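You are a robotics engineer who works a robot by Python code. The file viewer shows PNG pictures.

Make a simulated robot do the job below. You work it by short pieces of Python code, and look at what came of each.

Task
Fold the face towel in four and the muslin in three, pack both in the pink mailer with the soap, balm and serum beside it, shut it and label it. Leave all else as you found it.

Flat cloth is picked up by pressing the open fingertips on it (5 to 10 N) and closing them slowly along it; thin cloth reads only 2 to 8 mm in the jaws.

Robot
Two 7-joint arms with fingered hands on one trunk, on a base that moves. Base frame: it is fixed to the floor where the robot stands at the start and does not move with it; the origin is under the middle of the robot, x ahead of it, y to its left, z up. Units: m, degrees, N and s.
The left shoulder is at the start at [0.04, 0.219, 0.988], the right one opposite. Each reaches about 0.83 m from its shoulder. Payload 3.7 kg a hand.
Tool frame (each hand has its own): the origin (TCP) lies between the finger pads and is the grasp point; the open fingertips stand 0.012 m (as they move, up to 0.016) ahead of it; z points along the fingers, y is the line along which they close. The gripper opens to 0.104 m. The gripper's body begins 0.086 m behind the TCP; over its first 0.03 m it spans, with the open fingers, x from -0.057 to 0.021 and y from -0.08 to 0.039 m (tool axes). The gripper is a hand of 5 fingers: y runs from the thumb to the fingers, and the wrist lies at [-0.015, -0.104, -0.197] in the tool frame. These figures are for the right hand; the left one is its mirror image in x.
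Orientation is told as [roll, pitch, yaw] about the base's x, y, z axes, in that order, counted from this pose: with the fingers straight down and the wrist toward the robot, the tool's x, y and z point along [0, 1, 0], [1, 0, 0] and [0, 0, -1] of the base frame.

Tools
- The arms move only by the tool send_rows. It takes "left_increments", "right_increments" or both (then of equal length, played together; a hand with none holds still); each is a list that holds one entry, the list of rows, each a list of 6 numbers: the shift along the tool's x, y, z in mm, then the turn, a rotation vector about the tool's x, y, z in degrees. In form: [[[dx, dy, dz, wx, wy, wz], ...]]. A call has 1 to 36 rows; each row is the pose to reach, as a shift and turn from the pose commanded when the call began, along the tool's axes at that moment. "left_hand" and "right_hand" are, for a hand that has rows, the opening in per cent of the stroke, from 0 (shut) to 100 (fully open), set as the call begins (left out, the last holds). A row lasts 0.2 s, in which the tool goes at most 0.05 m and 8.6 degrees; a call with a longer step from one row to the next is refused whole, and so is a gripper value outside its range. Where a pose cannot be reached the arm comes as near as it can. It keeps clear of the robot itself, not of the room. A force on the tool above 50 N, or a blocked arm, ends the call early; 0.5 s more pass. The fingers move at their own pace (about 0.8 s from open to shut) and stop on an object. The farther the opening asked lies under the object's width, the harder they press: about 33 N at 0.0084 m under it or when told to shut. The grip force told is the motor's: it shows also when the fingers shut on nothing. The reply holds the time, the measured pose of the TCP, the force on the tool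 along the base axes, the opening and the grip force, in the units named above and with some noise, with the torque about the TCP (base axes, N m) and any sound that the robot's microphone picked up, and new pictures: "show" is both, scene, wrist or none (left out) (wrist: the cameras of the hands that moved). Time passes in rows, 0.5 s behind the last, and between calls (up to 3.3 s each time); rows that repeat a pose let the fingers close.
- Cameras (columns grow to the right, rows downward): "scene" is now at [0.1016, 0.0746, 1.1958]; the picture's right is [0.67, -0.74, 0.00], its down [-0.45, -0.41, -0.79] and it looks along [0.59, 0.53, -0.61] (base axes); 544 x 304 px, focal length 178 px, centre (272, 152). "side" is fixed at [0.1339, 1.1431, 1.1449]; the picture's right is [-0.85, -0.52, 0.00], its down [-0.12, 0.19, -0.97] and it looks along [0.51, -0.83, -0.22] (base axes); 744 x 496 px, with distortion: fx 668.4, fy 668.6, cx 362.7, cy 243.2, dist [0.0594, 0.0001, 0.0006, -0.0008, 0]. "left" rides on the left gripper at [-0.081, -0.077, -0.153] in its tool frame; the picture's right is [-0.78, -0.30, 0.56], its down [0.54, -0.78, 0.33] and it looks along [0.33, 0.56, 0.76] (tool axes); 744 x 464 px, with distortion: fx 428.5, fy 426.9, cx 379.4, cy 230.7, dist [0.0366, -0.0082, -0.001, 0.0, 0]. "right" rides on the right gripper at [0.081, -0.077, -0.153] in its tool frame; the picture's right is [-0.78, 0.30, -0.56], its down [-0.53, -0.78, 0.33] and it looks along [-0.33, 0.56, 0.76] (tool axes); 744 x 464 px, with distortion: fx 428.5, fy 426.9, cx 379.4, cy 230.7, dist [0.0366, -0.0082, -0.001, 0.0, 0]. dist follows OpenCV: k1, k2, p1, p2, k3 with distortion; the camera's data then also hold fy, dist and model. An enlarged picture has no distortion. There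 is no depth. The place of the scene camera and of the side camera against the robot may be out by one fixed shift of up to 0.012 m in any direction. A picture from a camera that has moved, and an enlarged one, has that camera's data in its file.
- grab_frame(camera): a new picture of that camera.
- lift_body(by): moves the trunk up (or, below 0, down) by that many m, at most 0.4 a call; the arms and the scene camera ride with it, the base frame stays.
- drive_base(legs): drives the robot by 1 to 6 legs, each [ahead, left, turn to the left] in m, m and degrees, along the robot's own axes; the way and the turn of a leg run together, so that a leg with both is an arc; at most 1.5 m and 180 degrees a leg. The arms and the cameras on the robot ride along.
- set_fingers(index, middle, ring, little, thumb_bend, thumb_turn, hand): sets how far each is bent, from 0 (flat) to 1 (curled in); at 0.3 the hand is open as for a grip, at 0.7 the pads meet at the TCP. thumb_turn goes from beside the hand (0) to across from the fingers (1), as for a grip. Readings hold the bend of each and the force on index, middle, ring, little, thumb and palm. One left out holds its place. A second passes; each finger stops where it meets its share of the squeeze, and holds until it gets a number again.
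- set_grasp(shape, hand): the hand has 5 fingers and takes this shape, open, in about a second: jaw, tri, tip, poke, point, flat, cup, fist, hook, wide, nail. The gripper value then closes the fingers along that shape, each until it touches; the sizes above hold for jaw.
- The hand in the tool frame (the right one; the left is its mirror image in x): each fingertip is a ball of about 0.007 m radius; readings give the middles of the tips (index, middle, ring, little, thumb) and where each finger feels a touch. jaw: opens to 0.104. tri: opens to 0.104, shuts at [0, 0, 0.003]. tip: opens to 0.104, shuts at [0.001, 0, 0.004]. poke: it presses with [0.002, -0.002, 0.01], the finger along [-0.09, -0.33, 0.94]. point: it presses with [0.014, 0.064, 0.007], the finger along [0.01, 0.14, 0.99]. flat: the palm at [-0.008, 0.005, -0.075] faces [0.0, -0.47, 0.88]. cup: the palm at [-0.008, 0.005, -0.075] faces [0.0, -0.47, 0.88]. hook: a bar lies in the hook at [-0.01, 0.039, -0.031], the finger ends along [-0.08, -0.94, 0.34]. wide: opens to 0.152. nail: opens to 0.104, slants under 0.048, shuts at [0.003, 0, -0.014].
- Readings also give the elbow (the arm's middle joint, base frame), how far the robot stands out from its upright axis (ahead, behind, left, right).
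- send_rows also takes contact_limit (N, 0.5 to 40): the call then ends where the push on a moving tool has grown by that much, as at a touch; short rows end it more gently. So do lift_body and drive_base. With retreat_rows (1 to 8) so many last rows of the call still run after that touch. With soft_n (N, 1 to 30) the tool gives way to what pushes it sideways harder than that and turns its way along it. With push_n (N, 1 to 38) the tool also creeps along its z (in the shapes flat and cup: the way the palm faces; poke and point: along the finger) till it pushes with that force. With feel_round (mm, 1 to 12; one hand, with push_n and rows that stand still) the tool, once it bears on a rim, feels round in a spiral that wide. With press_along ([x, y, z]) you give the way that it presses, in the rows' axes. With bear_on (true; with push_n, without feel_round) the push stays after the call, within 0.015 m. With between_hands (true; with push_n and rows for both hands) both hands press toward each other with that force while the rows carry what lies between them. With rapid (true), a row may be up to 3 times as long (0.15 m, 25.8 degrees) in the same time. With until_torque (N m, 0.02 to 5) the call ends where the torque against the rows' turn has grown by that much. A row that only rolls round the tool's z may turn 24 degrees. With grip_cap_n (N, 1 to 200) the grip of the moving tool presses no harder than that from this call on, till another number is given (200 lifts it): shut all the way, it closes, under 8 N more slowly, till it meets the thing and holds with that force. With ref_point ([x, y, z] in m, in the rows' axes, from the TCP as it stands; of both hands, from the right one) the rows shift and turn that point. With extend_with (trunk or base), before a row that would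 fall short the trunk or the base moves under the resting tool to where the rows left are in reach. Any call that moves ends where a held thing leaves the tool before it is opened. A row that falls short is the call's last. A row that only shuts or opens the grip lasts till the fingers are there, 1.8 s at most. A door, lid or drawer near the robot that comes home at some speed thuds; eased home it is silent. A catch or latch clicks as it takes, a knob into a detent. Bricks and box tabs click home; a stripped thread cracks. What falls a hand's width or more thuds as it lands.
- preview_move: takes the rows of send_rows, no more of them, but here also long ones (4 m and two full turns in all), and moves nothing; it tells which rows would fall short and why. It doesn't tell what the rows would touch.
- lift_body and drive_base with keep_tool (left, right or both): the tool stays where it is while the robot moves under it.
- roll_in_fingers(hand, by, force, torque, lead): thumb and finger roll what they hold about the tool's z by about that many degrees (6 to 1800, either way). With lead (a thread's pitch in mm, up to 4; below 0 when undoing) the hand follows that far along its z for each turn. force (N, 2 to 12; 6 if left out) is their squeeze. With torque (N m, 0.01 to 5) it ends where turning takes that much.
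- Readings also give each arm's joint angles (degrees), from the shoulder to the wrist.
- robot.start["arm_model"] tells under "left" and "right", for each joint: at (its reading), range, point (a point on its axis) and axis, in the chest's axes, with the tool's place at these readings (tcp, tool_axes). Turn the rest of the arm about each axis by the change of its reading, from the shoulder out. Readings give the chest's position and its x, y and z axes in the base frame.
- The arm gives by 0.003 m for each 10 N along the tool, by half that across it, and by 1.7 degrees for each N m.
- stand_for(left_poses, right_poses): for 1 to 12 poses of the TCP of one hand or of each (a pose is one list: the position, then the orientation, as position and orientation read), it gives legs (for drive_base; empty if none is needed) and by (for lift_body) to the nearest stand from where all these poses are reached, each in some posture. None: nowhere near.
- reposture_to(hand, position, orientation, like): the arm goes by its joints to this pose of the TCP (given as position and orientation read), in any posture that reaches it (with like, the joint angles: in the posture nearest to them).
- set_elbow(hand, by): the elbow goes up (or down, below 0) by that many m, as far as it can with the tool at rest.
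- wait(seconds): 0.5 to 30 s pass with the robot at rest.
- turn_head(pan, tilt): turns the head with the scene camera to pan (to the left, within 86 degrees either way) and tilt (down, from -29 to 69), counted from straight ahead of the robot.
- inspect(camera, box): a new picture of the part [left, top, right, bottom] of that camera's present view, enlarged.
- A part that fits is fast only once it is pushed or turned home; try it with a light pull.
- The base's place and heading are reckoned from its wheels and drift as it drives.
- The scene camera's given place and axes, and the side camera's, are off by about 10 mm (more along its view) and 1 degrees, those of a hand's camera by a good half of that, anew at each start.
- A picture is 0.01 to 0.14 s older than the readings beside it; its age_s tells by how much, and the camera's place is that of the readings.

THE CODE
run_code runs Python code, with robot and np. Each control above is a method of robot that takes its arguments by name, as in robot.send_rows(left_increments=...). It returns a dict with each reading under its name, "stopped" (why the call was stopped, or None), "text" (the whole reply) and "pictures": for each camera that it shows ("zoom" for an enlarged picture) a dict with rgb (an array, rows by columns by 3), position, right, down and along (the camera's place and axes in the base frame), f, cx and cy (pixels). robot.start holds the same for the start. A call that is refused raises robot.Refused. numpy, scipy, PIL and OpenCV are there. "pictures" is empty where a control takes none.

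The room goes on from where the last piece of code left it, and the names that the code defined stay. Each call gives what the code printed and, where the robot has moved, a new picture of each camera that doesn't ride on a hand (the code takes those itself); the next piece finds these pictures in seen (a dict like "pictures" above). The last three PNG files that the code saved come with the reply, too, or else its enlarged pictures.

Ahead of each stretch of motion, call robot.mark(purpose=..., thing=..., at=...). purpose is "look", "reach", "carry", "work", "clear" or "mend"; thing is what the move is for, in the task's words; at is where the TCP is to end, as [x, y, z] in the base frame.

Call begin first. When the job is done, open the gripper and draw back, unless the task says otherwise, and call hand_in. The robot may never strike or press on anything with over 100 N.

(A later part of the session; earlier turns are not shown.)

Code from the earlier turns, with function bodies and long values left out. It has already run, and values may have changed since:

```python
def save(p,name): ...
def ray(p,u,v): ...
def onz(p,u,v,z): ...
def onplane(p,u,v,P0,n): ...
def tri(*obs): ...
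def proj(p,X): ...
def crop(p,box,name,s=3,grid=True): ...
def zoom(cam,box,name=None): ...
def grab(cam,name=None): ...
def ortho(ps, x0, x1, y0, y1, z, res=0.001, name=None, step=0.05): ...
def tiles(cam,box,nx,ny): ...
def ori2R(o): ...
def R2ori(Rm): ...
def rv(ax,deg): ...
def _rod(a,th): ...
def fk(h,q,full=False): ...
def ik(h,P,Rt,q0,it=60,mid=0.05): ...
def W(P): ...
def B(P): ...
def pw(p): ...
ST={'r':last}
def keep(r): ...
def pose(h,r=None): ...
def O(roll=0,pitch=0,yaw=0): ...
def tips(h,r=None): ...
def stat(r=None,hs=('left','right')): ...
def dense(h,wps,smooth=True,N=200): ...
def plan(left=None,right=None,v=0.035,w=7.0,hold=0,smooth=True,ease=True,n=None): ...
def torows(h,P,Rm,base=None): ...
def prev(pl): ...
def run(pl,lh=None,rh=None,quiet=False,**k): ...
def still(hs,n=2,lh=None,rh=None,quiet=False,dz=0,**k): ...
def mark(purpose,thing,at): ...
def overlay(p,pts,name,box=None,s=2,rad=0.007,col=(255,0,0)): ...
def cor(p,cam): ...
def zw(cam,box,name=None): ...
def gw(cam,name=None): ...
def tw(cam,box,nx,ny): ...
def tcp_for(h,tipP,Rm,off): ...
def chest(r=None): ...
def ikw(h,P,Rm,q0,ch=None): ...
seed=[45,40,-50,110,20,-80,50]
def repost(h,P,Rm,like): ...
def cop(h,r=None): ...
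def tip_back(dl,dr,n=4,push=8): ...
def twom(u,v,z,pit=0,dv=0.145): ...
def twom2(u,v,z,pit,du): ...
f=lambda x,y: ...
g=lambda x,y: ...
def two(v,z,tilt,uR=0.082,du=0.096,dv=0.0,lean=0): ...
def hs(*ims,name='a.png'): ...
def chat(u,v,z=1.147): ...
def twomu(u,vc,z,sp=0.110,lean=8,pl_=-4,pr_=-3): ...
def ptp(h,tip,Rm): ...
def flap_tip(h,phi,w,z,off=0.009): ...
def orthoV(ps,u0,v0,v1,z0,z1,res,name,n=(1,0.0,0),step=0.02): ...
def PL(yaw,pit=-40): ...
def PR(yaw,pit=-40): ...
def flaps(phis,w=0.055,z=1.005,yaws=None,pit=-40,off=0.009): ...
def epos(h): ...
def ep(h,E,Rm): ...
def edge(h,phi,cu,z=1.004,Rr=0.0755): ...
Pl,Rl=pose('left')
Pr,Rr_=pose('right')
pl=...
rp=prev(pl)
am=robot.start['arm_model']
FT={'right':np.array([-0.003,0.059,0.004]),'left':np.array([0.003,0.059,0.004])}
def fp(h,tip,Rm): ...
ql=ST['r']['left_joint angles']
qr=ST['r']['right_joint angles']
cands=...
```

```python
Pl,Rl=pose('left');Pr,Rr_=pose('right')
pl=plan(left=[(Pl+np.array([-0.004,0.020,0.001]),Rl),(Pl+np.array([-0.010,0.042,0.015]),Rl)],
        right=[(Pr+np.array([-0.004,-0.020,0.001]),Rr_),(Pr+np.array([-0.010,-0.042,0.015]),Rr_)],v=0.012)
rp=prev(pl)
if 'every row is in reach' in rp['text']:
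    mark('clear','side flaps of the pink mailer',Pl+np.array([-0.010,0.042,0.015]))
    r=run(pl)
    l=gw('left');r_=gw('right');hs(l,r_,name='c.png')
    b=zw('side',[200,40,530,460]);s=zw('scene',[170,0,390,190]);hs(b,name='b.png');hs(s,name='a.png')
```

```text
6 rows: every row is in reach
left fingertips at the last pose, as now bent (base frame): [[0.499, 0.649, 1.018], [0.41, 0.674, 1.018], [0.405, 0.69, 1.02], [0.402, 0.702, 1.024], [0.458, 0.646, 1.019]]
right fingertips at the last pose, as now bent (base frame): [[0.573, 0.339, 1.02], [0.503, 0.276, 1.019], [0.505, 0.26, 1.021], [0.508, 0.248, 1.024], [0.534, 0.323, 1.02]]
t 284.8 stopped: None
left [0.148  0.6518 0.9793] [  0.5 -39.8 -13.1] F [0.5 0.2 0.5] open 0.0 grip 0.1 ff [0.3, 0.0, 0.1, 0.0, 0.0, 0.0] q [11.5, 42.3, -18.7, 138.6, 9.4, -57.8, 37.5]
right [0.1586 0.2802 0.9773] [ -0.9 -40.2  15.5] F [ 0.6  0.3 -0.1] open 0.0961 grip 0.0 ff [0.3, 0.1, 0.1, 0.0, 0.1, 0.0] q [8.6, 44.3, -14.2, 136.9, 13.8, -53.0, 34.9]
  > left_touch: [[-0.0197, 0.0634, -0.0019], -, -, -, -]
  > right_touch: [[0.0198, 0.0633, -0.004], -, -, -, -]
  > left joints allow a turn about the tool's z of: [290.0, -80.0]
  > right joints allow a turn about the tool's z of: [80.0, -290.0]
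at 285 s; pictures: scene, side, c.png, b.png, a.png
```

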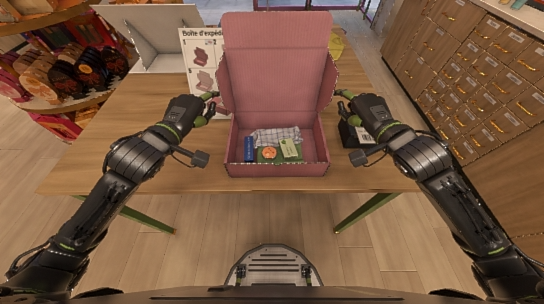

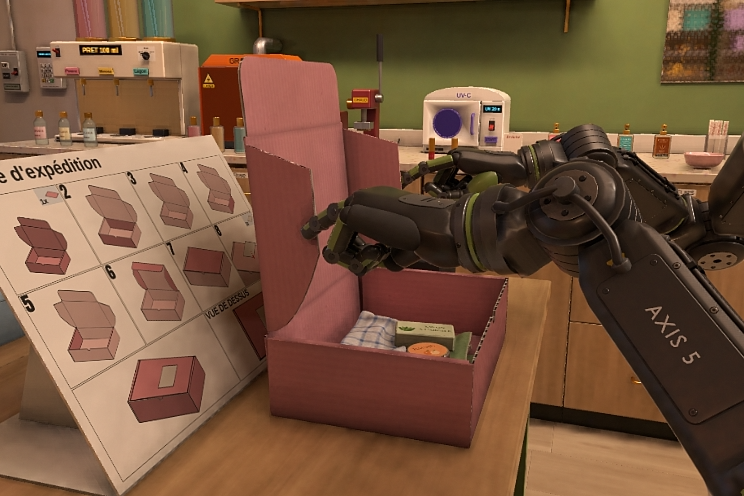

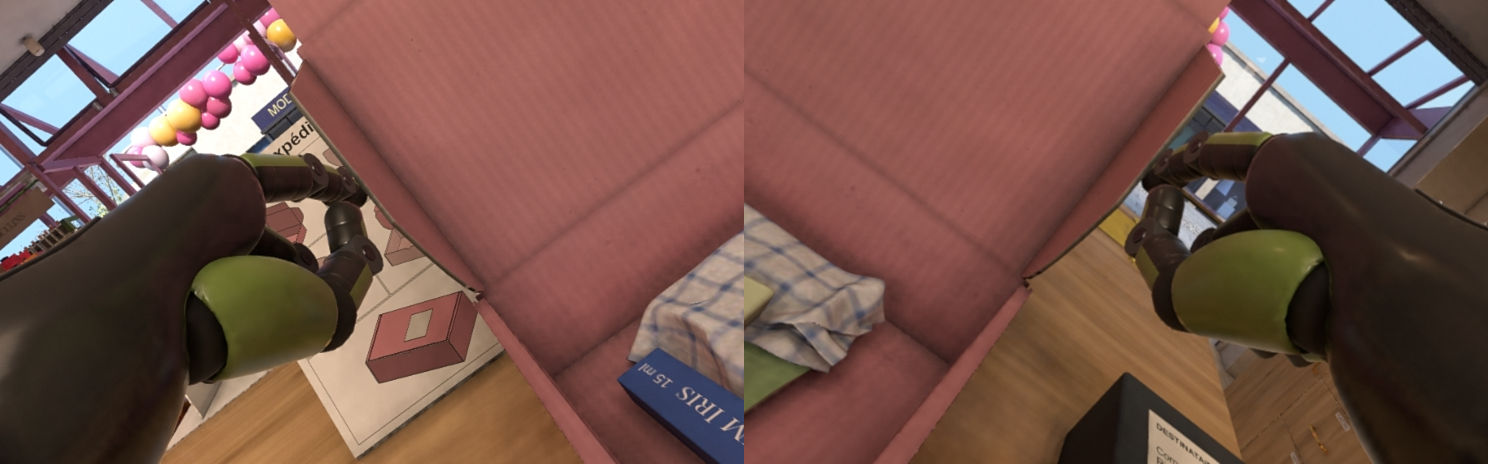

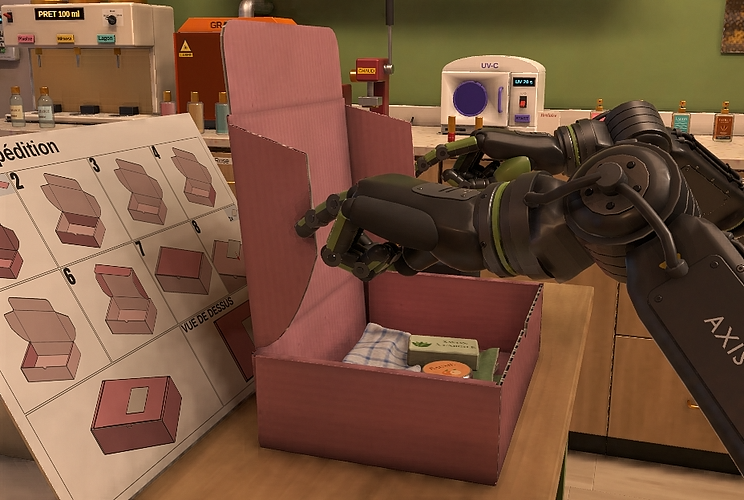

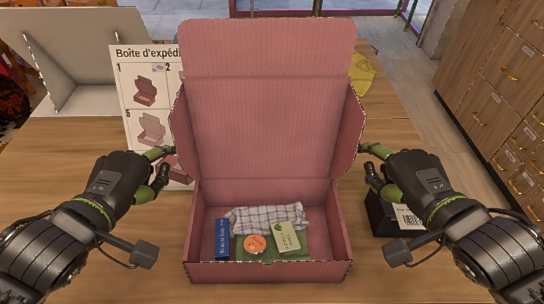

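```python
Pr,Rr_=pose('right')
mark('clear','side flaps of the pink mailer',Pr+np.array([-0.15,0,0]))
r=keep(robot.drive_base(legs=[[-0.15,0,0]]));stat(r)
print(chest())
mark('reach','front flap of the pink mailer',[0.26,0.45,1.13])
r=keep(robot.set_grasp(shape='jaw',hand='right'));stat(r,('right',))
l=gw('left');r_=gw('right');hs(l,r_,name='c.png')
b=zw('side',[200,40,530,460]);s=zw('scene',[190,0,370,150]);hs(b,name='b.png');hs(s,name='a.png')
```

```text
t 286.7 stopped: None
left [-0.0014  0.65    0.9799] [  0.5 -40.  -13.3] F [0.6 1.  0.7] open 0.0 grip 0.0 ff [0.1, 0.1, 0.1, 0.0, 0.0, 0.1] q [11.6, 42.3, -18.7, 138.7, 9.4, -57.8, 37.5]
right [0.0093 0.2785 0.9774] [ -0.9 -40.3  15.6] F [-0.1  0.3 -0.2] open 0.0 grip 0.0 ff [0.0, 0.1, 0.1, 0.0, 0.0, 0.1] q [8.7, 44.3, -14.2, 136.8, 13.9, -53.0, 34.8]
(array([-0.4739,  0.4663,  1.1485]), array([[ 0.9999, -0.0131, -0.0001],
       [ 0.0131,  0.9999, -0.0001],
       [ 0.0002,  0.0001,  1.    ]]))
t 287.6 stopped: None
right [0.0106 0.2784 0.9781] [ -0.9 -40.2  15.6] F [-0.4 -0.5  0. ] open 0.095 grip 0.0 ff [0.0, 0.1, 0.0, 0.0, 0.0, 0.1] q [8.8, 44.3, -14.2, 136.8, 13.9, -53.0, 34.8]
at 288 s; pictures: scene, side, c.png, b.png, a.png
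```

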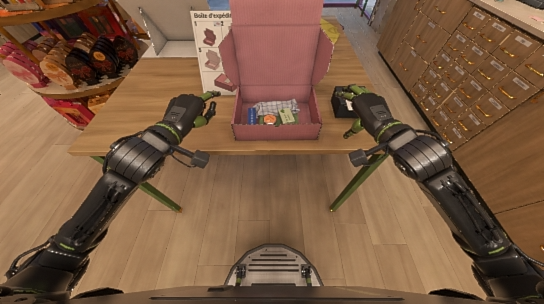

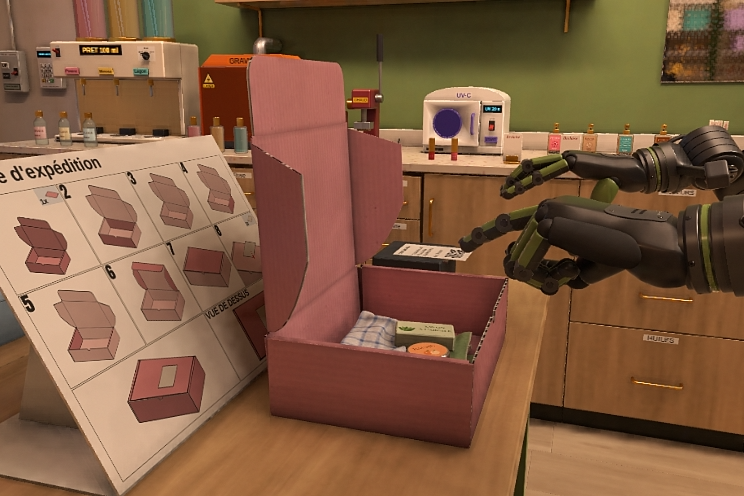

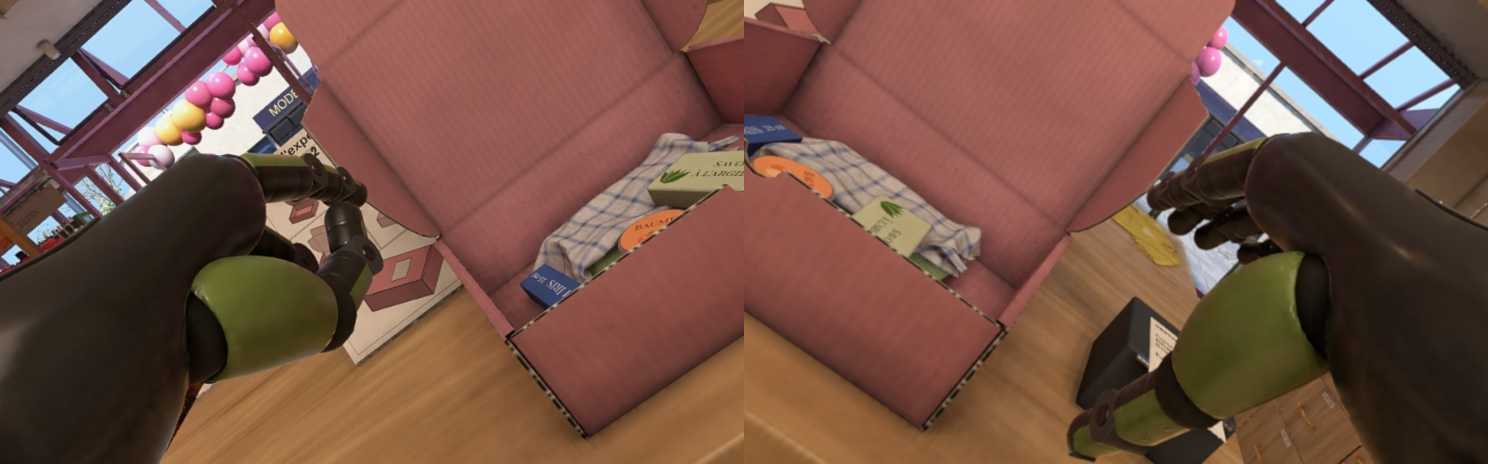

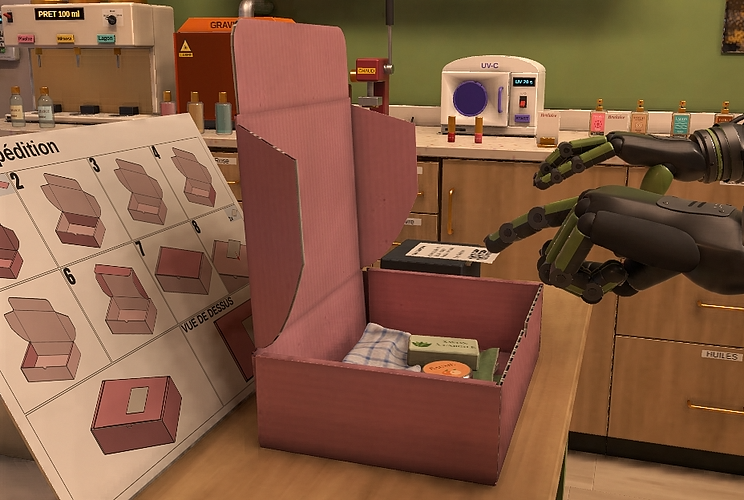

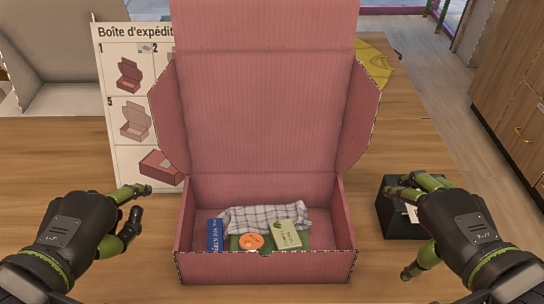

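```python
mark('look','front flap of the pink mailer',pose('right')[0])
r=keep(robot.turn_head(pan=0,tilt=35))
s=zw('scene',[190,50,370,215]);hs(s,name='a.png')
print('L hinge',tri((l,440,237),(r_,81,42)))
print('R hinge',tri((l,686,50),(r_,326,233)))
print('notch',tri((l,730,185),(r_,39,172)))
print('FL',onz(l,507,338,0.905),'FR',onz(r_,261,325,0.905),'FLb',onz(l,586,438,0.82),'FRb',onz(r_,179,430,0.82))
print('side: hinge L',onz(b,255,352,0.905),'FL',onz(b,503,388,0.905),'FR',onz(b,543,283,0.905))
print('tuck crease L',tri((l,314,66),(b,237,116)),'R',tri((r_,446,63),(b,351,97)))
print('flap tips L',tri((l,304,118),(b,297,157)),'R',tri((r_,463,113),(b,416,124)))
t1=zw('side',[230,40,400,180]);hs(t1,name='b.png')
t2=zw('side',[480,130,620,220]);hs(t2,name='c.png')
```

```text
L hinge (array([0.2421, 0.6084, 0.908 ]), array([0.0008, 0.0008]))
R hinge (array([0.2445, 0.3244, 0.9074]), array([0.0009, 0.0009]))
notch (array([0.0583, 0.4645, 0.894 ]), array([0.0023, 0.0023]))
FL [0.0408 0.6129 0.905 ] FR [0.054  0.3176 0.905 ] FLb [0.041  0.6135 0.82  ] FRb [0.0484 0.3164 0.82  ]
side: hinge L [0.2414 0.6195 0.905 ] FL [0.0314 0.6254 0.905 ] FR [0.0417 0.3233 0.905 ]
tuck crease L (array([0.2579, 0.6033, 1.1051]), array([0.0053, 0.0053])) R (array([0.2616, 0.3352, 1.1036]), array([0.0001, 0.0001]))
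flap tips L (array([0.1916, 0.6353, 1.0743]), array([0.0015, 0.0015])) R (array([0.1964, 0.2976, 1.0735]), array([0.0011, 0.0011]))
at 289 s; pictures: scene, side, a.png, b.png, c.png
```

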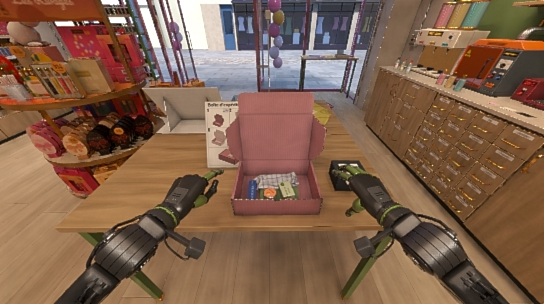

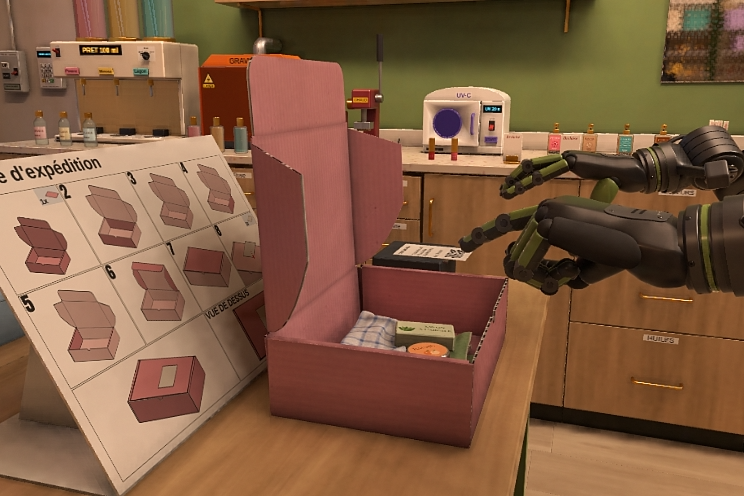

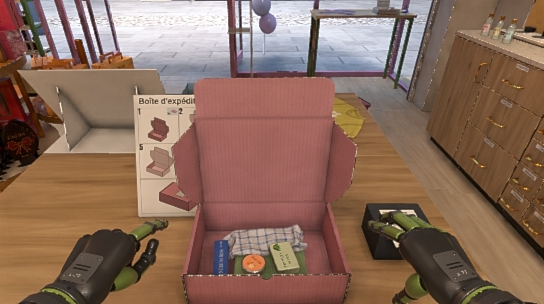

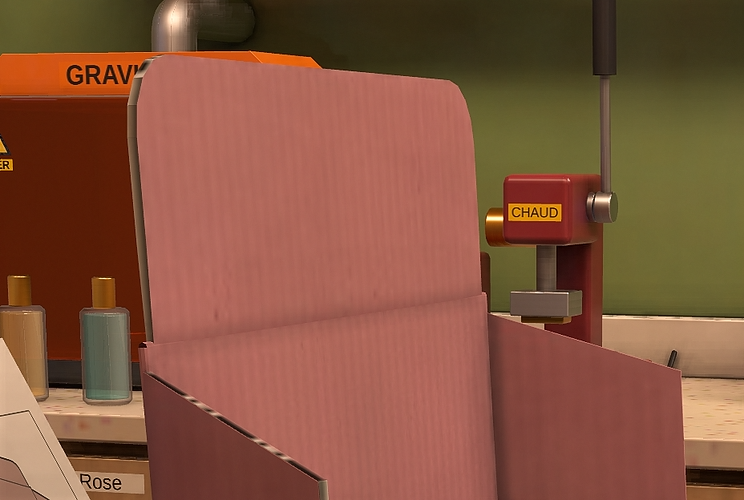

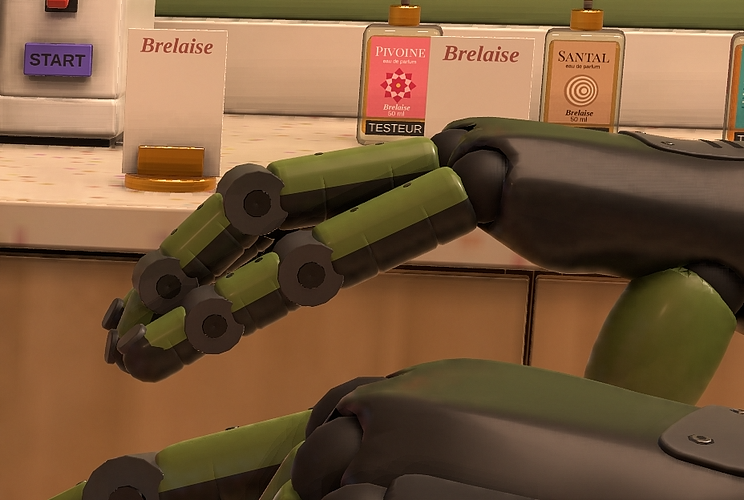

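```python
P,Rm=pose('right');T=tips('right');print(T); print((T-P)@Rm)
print(proj(t2,T[:2]))
du=np.array([150,352])-proj(t2,T[0])[0];print('px off',du)
for nm,(x,y) in dict(tip=(150,352),DIP=(215,326),PIP=(305,275),MCP=(480,187),u1=(165,378),u2=(205,356),u3=(250,335),u4=(290,311),u5=(340,287),u6=(400,262),u7=(470,232),palm=(560,265)).items():
    X=onplane(t2,x-du[0],y-du[1],T[0],Rm[:,0]);print(nm,np.round((X-P)@Rm,4))
for nm,(x,y) in dict(mtip=(128,318),mDIP=(162,285),mPIP=(255,200)).items():
    X=onplane(t2,x-du[0],y-du[1],T[1],Rm[:,0]);print(nm,np.round((X-P)@Rm,4))
# flap top edge
for (x,y) in ((160,57),(445,80)):
    print([np.round(onplane(t1,x,y,[0,v,0],[0,1,0]),4) for v in ((0.595,) if x<200 else (0.36,))])
print(onplane(t1,150,342,[0,0.612,0],[0,1,0]),onplane(t1,483,293,[0,0.34,0],[0,1,0]))
```

```text
[[ 0.0547  0.2964  1.0133]
 [ 0.0596  0.2805  1.014 ]
 [ 0.0623  0.2643  1.0162]
 [ 0.0515  0.2455  1.0289]
 [-0.033   0.2663  0.9378]]
[[ 0.0056  0.0588  0.0037]
 [-0.011   0.0596  0.0037]
 [-0.0274  0.0597  0.0011]
 [-0.0429  0.0561 -0.0183]
 [ 0.0002 -0.0606  0.0017]]
[[134.0286 342.1097]
 [123.1736 329.4382]]
px off [15.9714  9.8903]
tip [0.0056 0.0588 0.0037]
DIP [ 0.0056  0.0513 -0.0113]
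PIP [ 0.0056  0.0435 -0.0346]
MCP [ 0.0056  0.0267 -0.0773]
u1 [0.0056 0.0516 0.0061]
u2 [ 0.0056  0.048  -0.0043]
u3 [ 0.0056  0.0434 -0.0152]
u4 [ 0.0056  0.0401 -0.0258]
u5 [ 0.0056  0.0351 -0.038 ]
u6 [ 0.0056  0.0285 -0.0518]
u7 [ 0.0056  0.0209 -0.0679]
palm [ 0.0056 -0.0009 -0.0761]
mtip [-0.011   0.0653  0.0016]
mDIP [-0.011   0.0647 -0.01  ]
mPIP [-0.011   0.0619 -0.0403]
[array([0.2564, 0.595 , 1.176 ])]
[array([0.2685, 0.36  , 1.1787])]
[0.2532 0.612  1.1021] [0.2621 0.34   1.1029]
at 289 s; pictures: none, as the robot has not moved
```

```python
EF=np.array([0.0056,0.045,-0.011])
RH=PR(3,-48)
def efp(E,Rm=RH): return (np.array(E,float)-Rm@EF,Rm)
pl=plan(right=[([0.07,0.36,1.10],PR(10,-45)),efp([0.215,0.43,1.205]),efp([0.256,0.435,1.200]),efp([0.266,0.435,1.186])],v=0.035)
rp=prev(pl)
if 'every row is in reach' in rp['text']:
    mark('reach','front flap of the pink mailer',efp([0.266,0.435,1.186])[0])
    r=run(pl,rh=100)
    t1=zw('side',[230,20,430,180]);hs(t1,name='b.png');r_=gw('right','c.png')
```

```text
15 rows: every row is in reach
right fingertips at the last pose, as now bent (base frame): [[0.628, 0.482, 1.187], [0.633, 0.466, 1.186], [0.636, 0.45, 1.189], [0.624, 0.43, 1.199], [0.552, 0.454, 1.099]]
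t 293.1 stopped: None
right [0.2431 0.4289 1.1446] [  0.1 -48.    4.3] F [ 0.1 -0.5  0.6] open 0.1015 grip 0.0 ff [0.1, 0.0, 0.1, 0.1, 0.0, 0.1] q [66.3, 9.2, -41.5, 82.9, -3.6, -60.7, 43.4]
  > right joints allow a turn about the tool's z of: [100.0, -120.0]
at 293 s; pictures: scene, side, b.png, c.png
```

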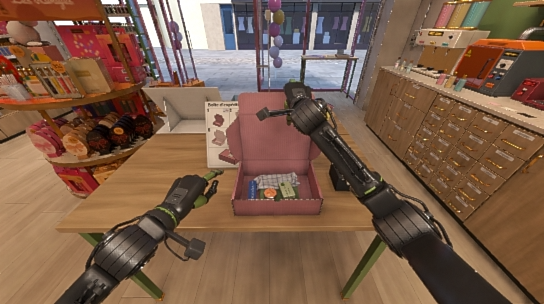

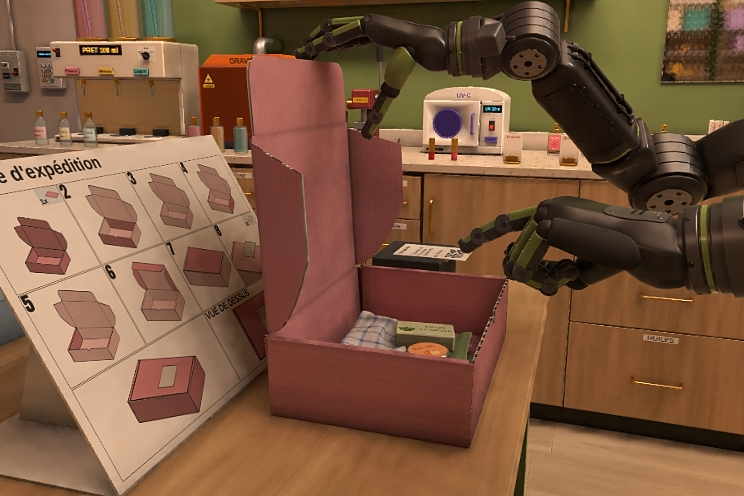

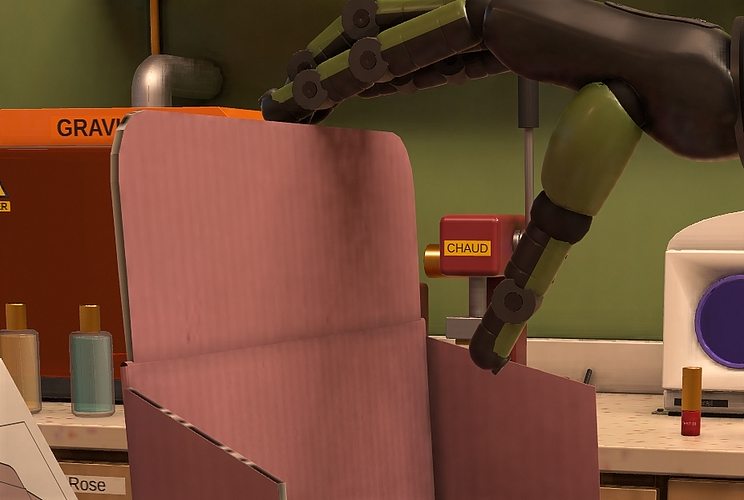

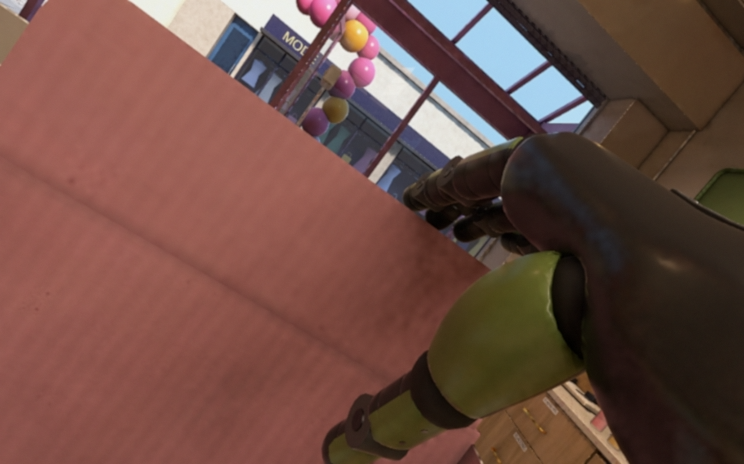

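```python
T=tips('right');print(T[:2],T[4])
print('side proj tips',proj(t1,T[[0,4]]),'hand',proj(r_,T[[0,1,2,4]]))
def lineplane(p,a,b):
    o,d1=ray(p,*a);_,d2=ray(p,*b);n=np.cross(d1,d2);return o,n/np.linalg.norm(n)
o,n=lineplane(r_,(150,18),(480,263))
du=np.array([275,106])-proj(t1,T[0])[0];print(du,np.array([487,352])-proj(t1,T[4])[0])
for x,y in ((170,112),(270,121),(380,130)):
    print(np.round(onplane(t1,x-du[0],y-du[1],o,n),4))
for uu in (0.26,0.265,0.27): print(uu,onplane(r_,400,204,[uu,0,0],[1,0,0]))
crop(r_,[330,130,530,290],'a.png',s=4)
```

```text
[[0.2846 0.4377 1.1858]
 [0.2864 0.4212 1.1864]] [0.2039 0.4262 1.0984]
side proj tips [[272.2218 105.5751]
 [484.9007 343.5012]] hand [[413.2482 202.309 ]
 [437.6313 218.6466]
 [463.6588 233.4539]
 [339.9957 457.7345]]
[2.7782 0.4249] [2.0993 8.4988]
[0.2992 0.4945 1.1813]
[0.2913 0.4279 1.1808]
[0.279  0.3467 1.1803]
0.26 [0.26   0.4494 1.1822]
0.265 [0.265 0.448 1.182]
0.27 [0.27   0.4467 1.1818]
at 293 s; pictures: a.png
```

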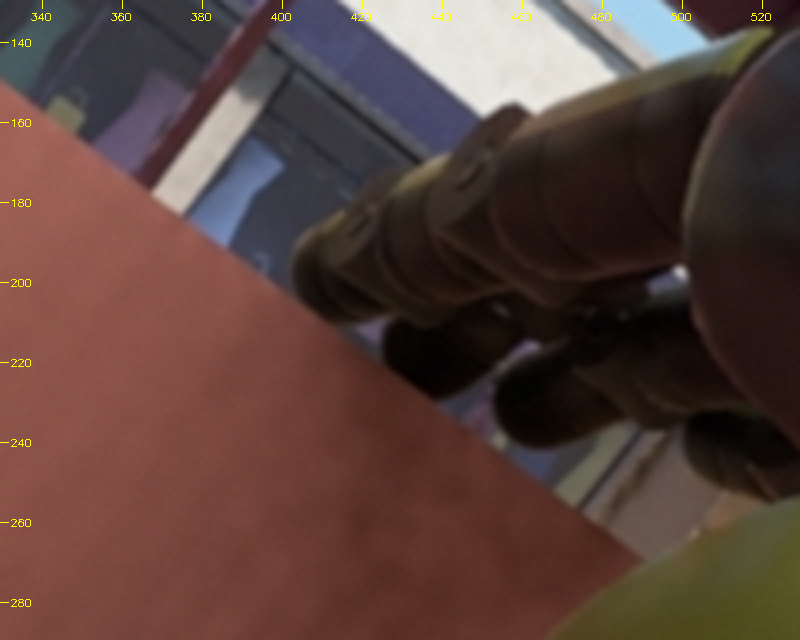

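```python
wp=[efp([0.264,0.435,1.1815]),efp([0.245,0.435,1.180]),efp([0.218,0.435,1.1765]),efp([0.205,0.435,1.167])]
pl=plan(right=wp,v=0.006,hold=2)
mark('work','front flap of the pink mailer',wp[-1][0])
r=run(pl,contact_limit=8)
t1=zw('side',[220,20,450,220]);hs(t1,name='b.png');r_=gw('right','c.png')
```

```text
t 297.9 stopped: stopped in row 19 (right hand): the force on the tool changed by as much as was asked; the commanded pose now lies on the row's line, as far along as the tool got
right [0.1826 0.4256 1.1379] [  0.5 -49.4   3.8] F [ 0.2 -1.6  7. ] open 0.1014 grip 0.0 ff [6.4, 0.0, 0.0, 0.0, 0.1, 0.0] q [60.0, 12.8, -42.2, 99.7, -6.6, -69.5, 45.2]
  > left_mean force: [-0.18, 0.03, 0.1]
  > right_mean force: [-0.2, -0.49, 7.5]
  > right_touch: [[0.0075, 0.0463, -0.0078], -, -, -, -]
  > right joints allow a turn about the tool's z of: [90.0, -210.0]
  > stopped in row 19 (right hand): the force on the tool changed by as much as was asked; the commanded pose now lies on the row's line, as far along as the tool got
at 298 s; pictures: scene, side, b.png, c.png
```

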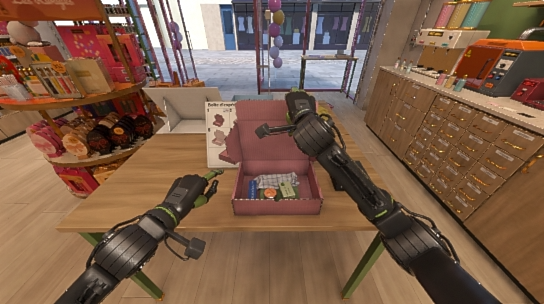

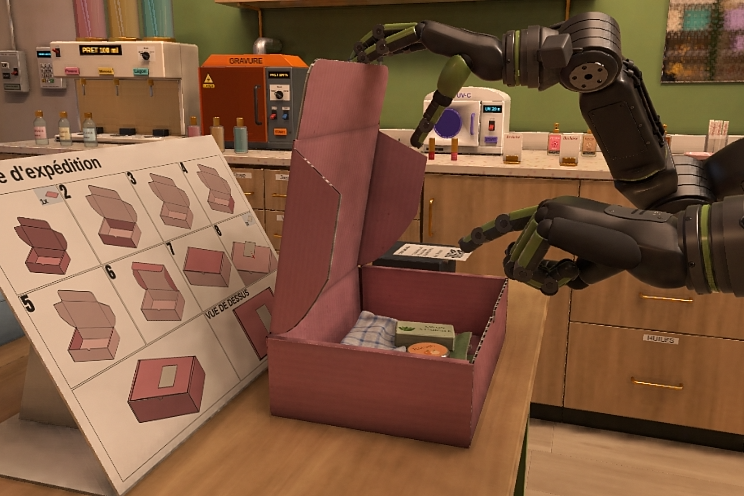

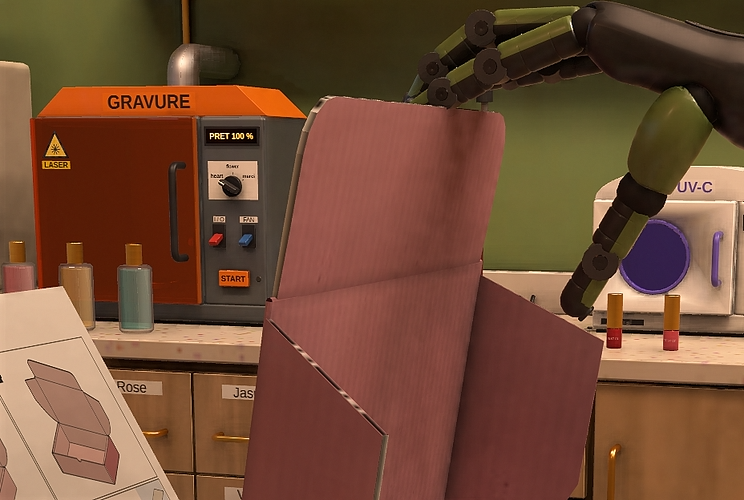

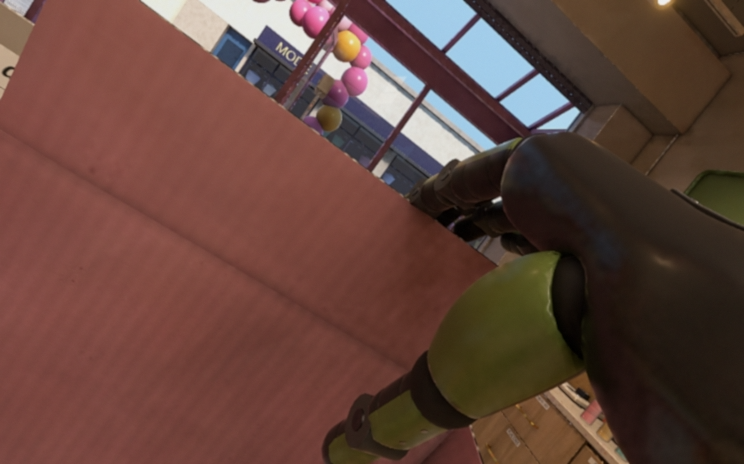

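```python
P,Rm=pose('right');E=P+Rm@np.array([0.0075,0.0463,-0.0078]);print('E',E)
b=zw('side',[200,40,530,460]);hs(b,name='a.png')
print('crease L',onplane(t1,272,298,[0,0.612,0],[0,1,0]),'R',onplane(t1,481,260,[0,0.34,0],[0,1,0]))
print('top L',onplane(t1,330,97,[0,0.595,0],[0,1,0]),'R',onplane(t1,492,112,[0,0.36,0],[0,1,0]))
l=gw('left','c.png')
t3=zw('side',[240,290,340,370]);hs(t3,name='b.png')
```

```text
E [0.2062 0.4347 1.1782]
crease L [0.2091 0.612  1.0998] R [0.2165 0.34   1.1009]
top L [0.1918 0.595  1.1724] R [0.2046 0.36   1.1748]
at 298 s; pictures: a.png, c.png, b.png
```

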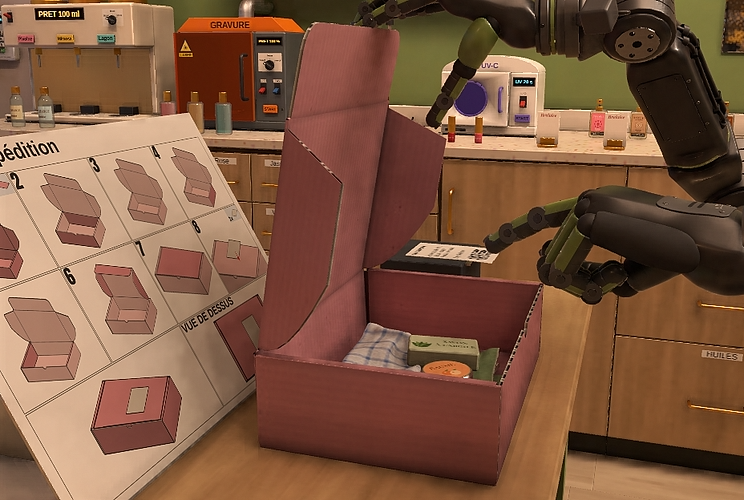

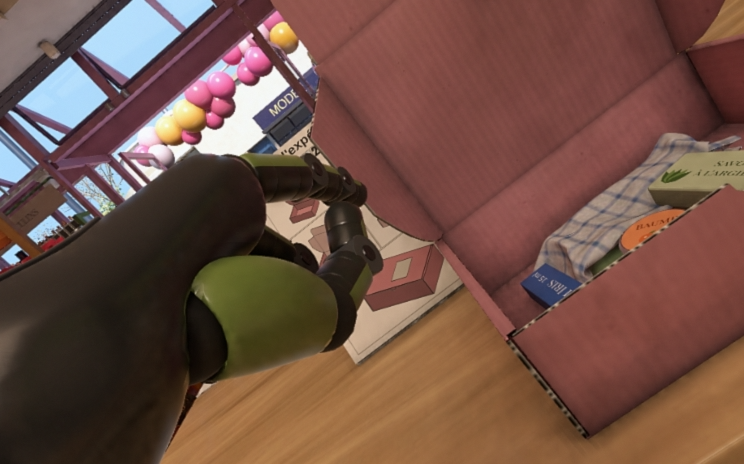

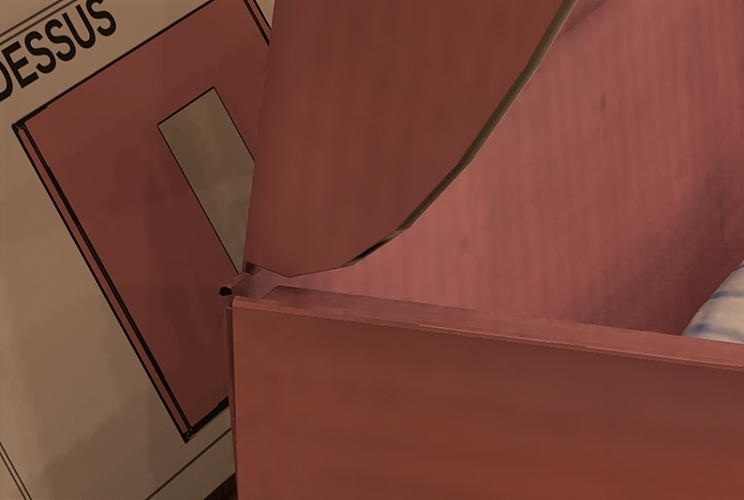

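```python
RB=PL(15,-55)
wp=[ptp('left',[0.085,0.55,1.06],PL(15,-49)),ptp('left',[0.16,0.515,1.083],RB),ptp('left',[0.204,0.512,1.089],RB)]
pl=plan(left=wp,v=0.028)
rp=prev(pl)
if 'every row is in reach' in rp['text']:
    mark('reach','lid of the pink mailer',wp[-1][0])
    r=run(pl);stat(r,('right',))
    t1=zw('side',[250,20,480,220]);hs(t1,name='b.png');l=gw('left','c.png')
```

```text
12 rows: every row is in reach
left fingertips at the last pose, as now bent (base frame): [[0.534, 0.538, 1.089], [0.448, 0.565, 1.064], [0.442, 0.58, 1.065], [0.439, 0.592, 1.068], [0.493, 0.535, 1.078]]
t 300.8 stopped: None
left [0.172  0.5317 1.0391] [  0.3 -54.8 -13.7] F [ 0.1 -0.3  0.3] open 0.0 grip 0.0 ff [0.1, 0.0, 0.0, 0.1, 0.0, 0.0] q [37.5, 14.0, -32.0, 102.4, -8.6, -42.1, 35.2]
  > right_touch: [[0.0071, 0.0455, -0.0072], -, -, -, -]
  > left joints allow a turn about the tool's z of: [60.0, -30.0]
t 300.8 stopped: None
right [0.1824 0.4253 1.1381] [  0.5 -49.4   3.9] F [0.4 0.5 6.3] open 0.1015 grip 0.0 ff [6.9, 0.0, 0.1, 0.0, 0.0, 0.0] q [60.1, 12.8, -42.2, 100.0, -6.5, -69.6, 45.1]
  > right_touch: [[0.0071, 0.0455, -0.0072], -, -, -, -]
  > left joints allow a turn about the tool's z of: [60.0, -30.0]
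at 301 s; pictures: scene, side, b.png, c.png
```

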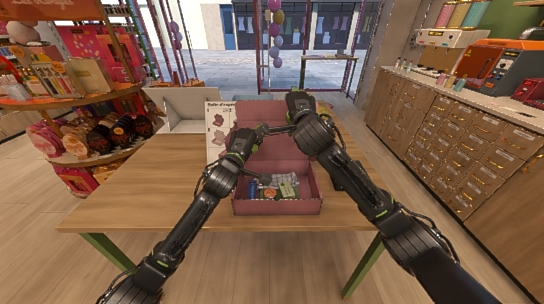

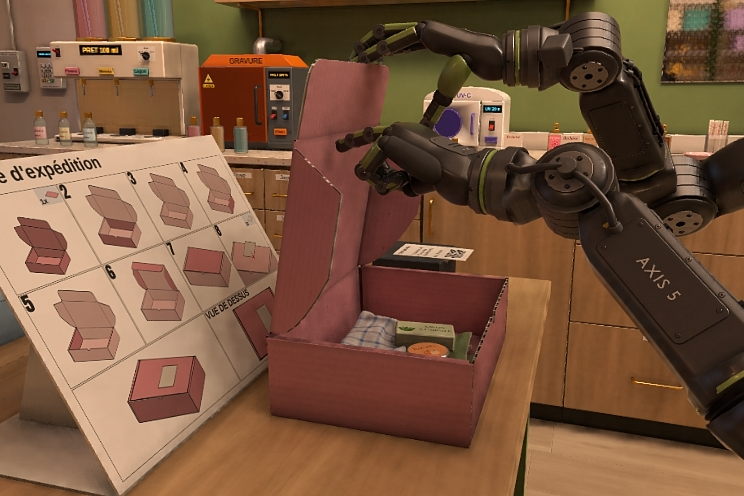

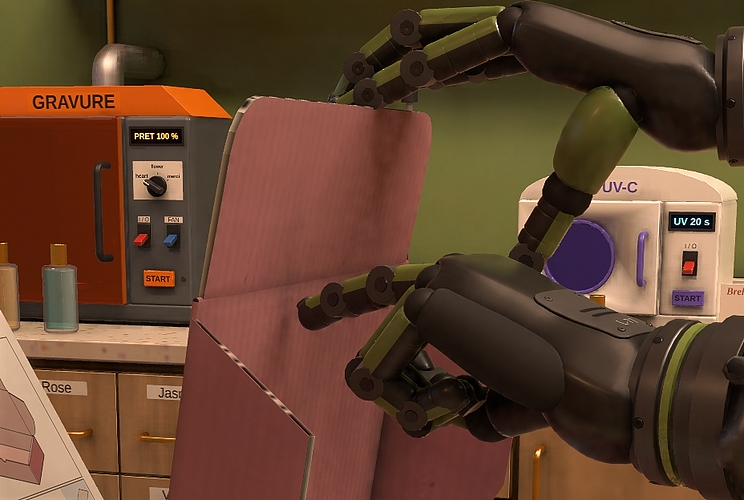

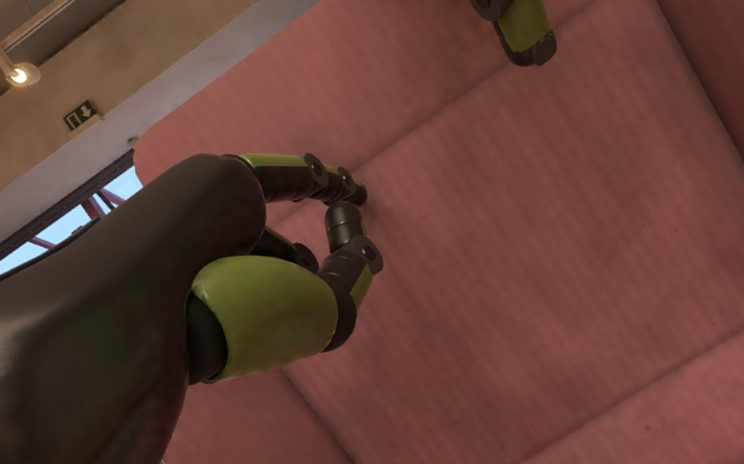

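```python
P,Rm=pose('right');EC=np.array([0.0071,0.0455,-0.0075]);E=P+Rm@EC;print(E)
Pl,Rl=pose('left');tl=tips('left')[0];print(tl)
Es=[(0.206,1.1778),(0.205,1.1755),(0.202,1.1686),(0.187,1.156),(0.1768,1.142)]
Us=[0.211,0.222,0.235,0.2355,0.2356]
wr=[(P+np.array([e[0]-E[0],0,e[1]-E[2]]),Rm) for e in Es]
wl=[(Pl+np.array([u_-tl[0],0,0.001]),Rl) for u_ in Us]
pl=plan(left=wl,right=wr,v=0.006,hold=2)
mark('work','front flap of the pink mailer',wr[-1][0])
r=run(pl,contact_limit=12)
t1=zw('side',[220,20,480,220]);hs(t1,name='b.png');l=gw('left','c.png')
```

```text
[0.2057 0.4339 1.1776]
[0.2039 0.5093 1.091 ]
t 304.8 stopped: None
left [0.2047 0.5336 1.0404] [  0.4 -55.2 -14.1] F [-2.4 -1.6  1.3] open 0.0962 grip 0.1 ff [2.4, 0.0, 0.0, 0.1, 0.0, 0.0] q [41.4, 12.9, -32.0, 94.4, -7.1, -37.3, 34.8]
right [0.1543 0.4266 1.0997] [  0.3 -49.3   3.9] F [0.6 0.1 5.5] open 0.101 grip 0.1 ff [5.0, 0.1, 0.0, 0.0, 0.1, 0.0] q [53.3, 14.5, -43.5, 106.9, -11.0, -71.1, 47.0]
  > left_mean force: [-2.58, -1.66, 0.59]
  > left_touch: [[-0.0101, 0.069, 0.0054], -, -, -, -]
  > right_mean force: [0.75, 0.88, 4.73]
  > right_touch: [[0.0059, 0.0476, 0.0052], -, -, -, -]
  > left joints allow a turn about the tool's z of: [50.0, -40.0]
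  > right joints allow a turn about the tool's z of: [80.0, -240.0]
at 305 s; pictures: scene, side, b.png, c.png
```

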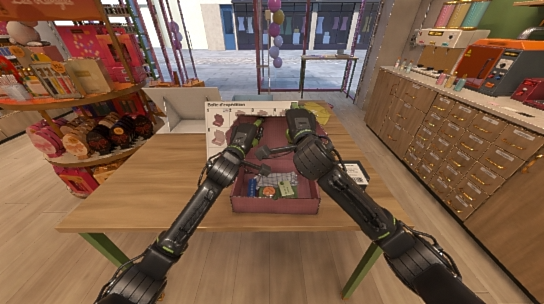

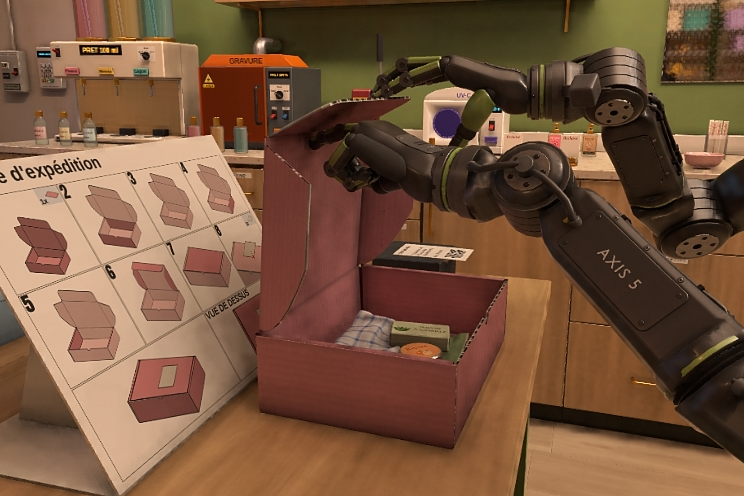

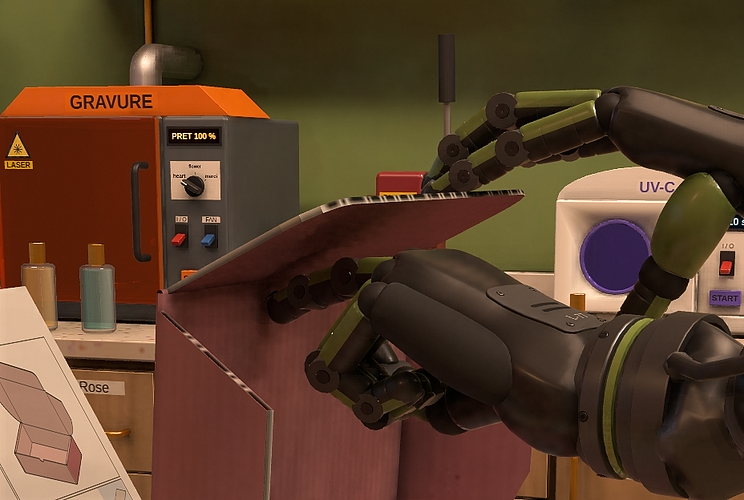

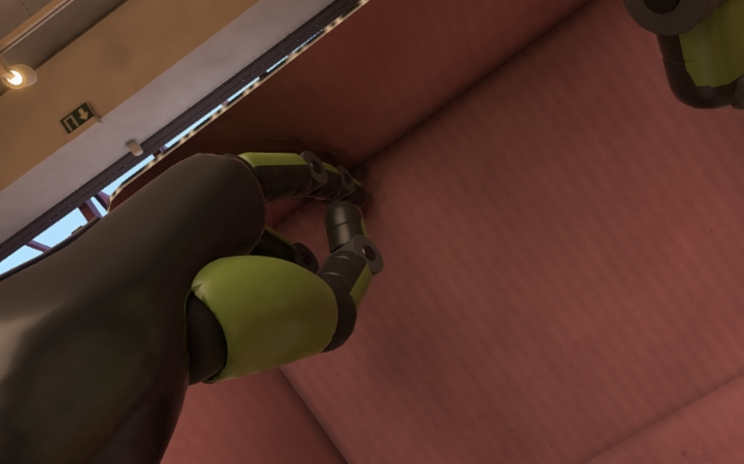

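```python
wp=[ptp('left',[0.17,0.515,1.082],RB),ptp('left',[0.115,0.56,1.06],PL(14,-48)),ptp('left',[0.10,0.665,1.04],PL(14,-40))]
pl=plan(left=wp,v=0.03)
rp=prev(pl)
if 'every row is in reach' in rp['text']:
    mark('clear','lid of the pink mailer',wp[-1][0])
    r=run(pl);stat(r,('right',))
    b=zw('side',[200,40,530,460]);hs(b,name='a.png')
    t1=zw('side',[220,40,450,200]);hs(t1,name='b.png');l=gw('left');r_=gw('right');hs(l,r_,name='c.png')
    print(tips('right')[:2])
```

```text
13 rows: every row is in reach
left fingertips at the last pose, as now bent (base frame): [[0.399, 0.666, 1.038], [0.309, 0.692, 1.037], [0.304, 0.707, 1.039], [0.301, 0.719, 1.043], [0.358, 0.663, 1.039]]
t 307.9 stopped: None
left [0.0559 0.6896 0.9994] [ -0.6 -40.  -12.4] F [-0.3  0.3 -0.7] open 0.0962 grip 0.0 ff [0.0, 0.1, 0.0, 0.0, 0.1, 0.1] q [20.2, 46.8, -17.2, 127.4, 21.4, -51.4, 34.4]
  > right_touch: [[0.0076, 0.0381, -0.0325], -, -, -, -]
  > left joints allow a turn about the tool's z of: [230.0, -110.0]
t 307.9 stopped: None
right [0.1551 0.4275 1.0985] [  0.3 -48.9   3.9] F [-0.4 -0.7  1.9] open 0.1008 grip 0.0 ff [2.2, 0.0, 0.0, 0.1, 0.1, 0.1] q [53.2, 14.5, -43.5, 106.7, -10.7, -71.3, 47.0]
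  > right_touch: [[0.0076, 0.0381, -0.0325], -, -, -, -]
  > left joints allow a turn about the tool's z of: [230.0, -110.0]
[[0.1898 0.4345 1.132 ]
 [0.1977 0.4194 1.1409]]
at 308 s; pictures: scene, side, a.png, b.png, c.png
```

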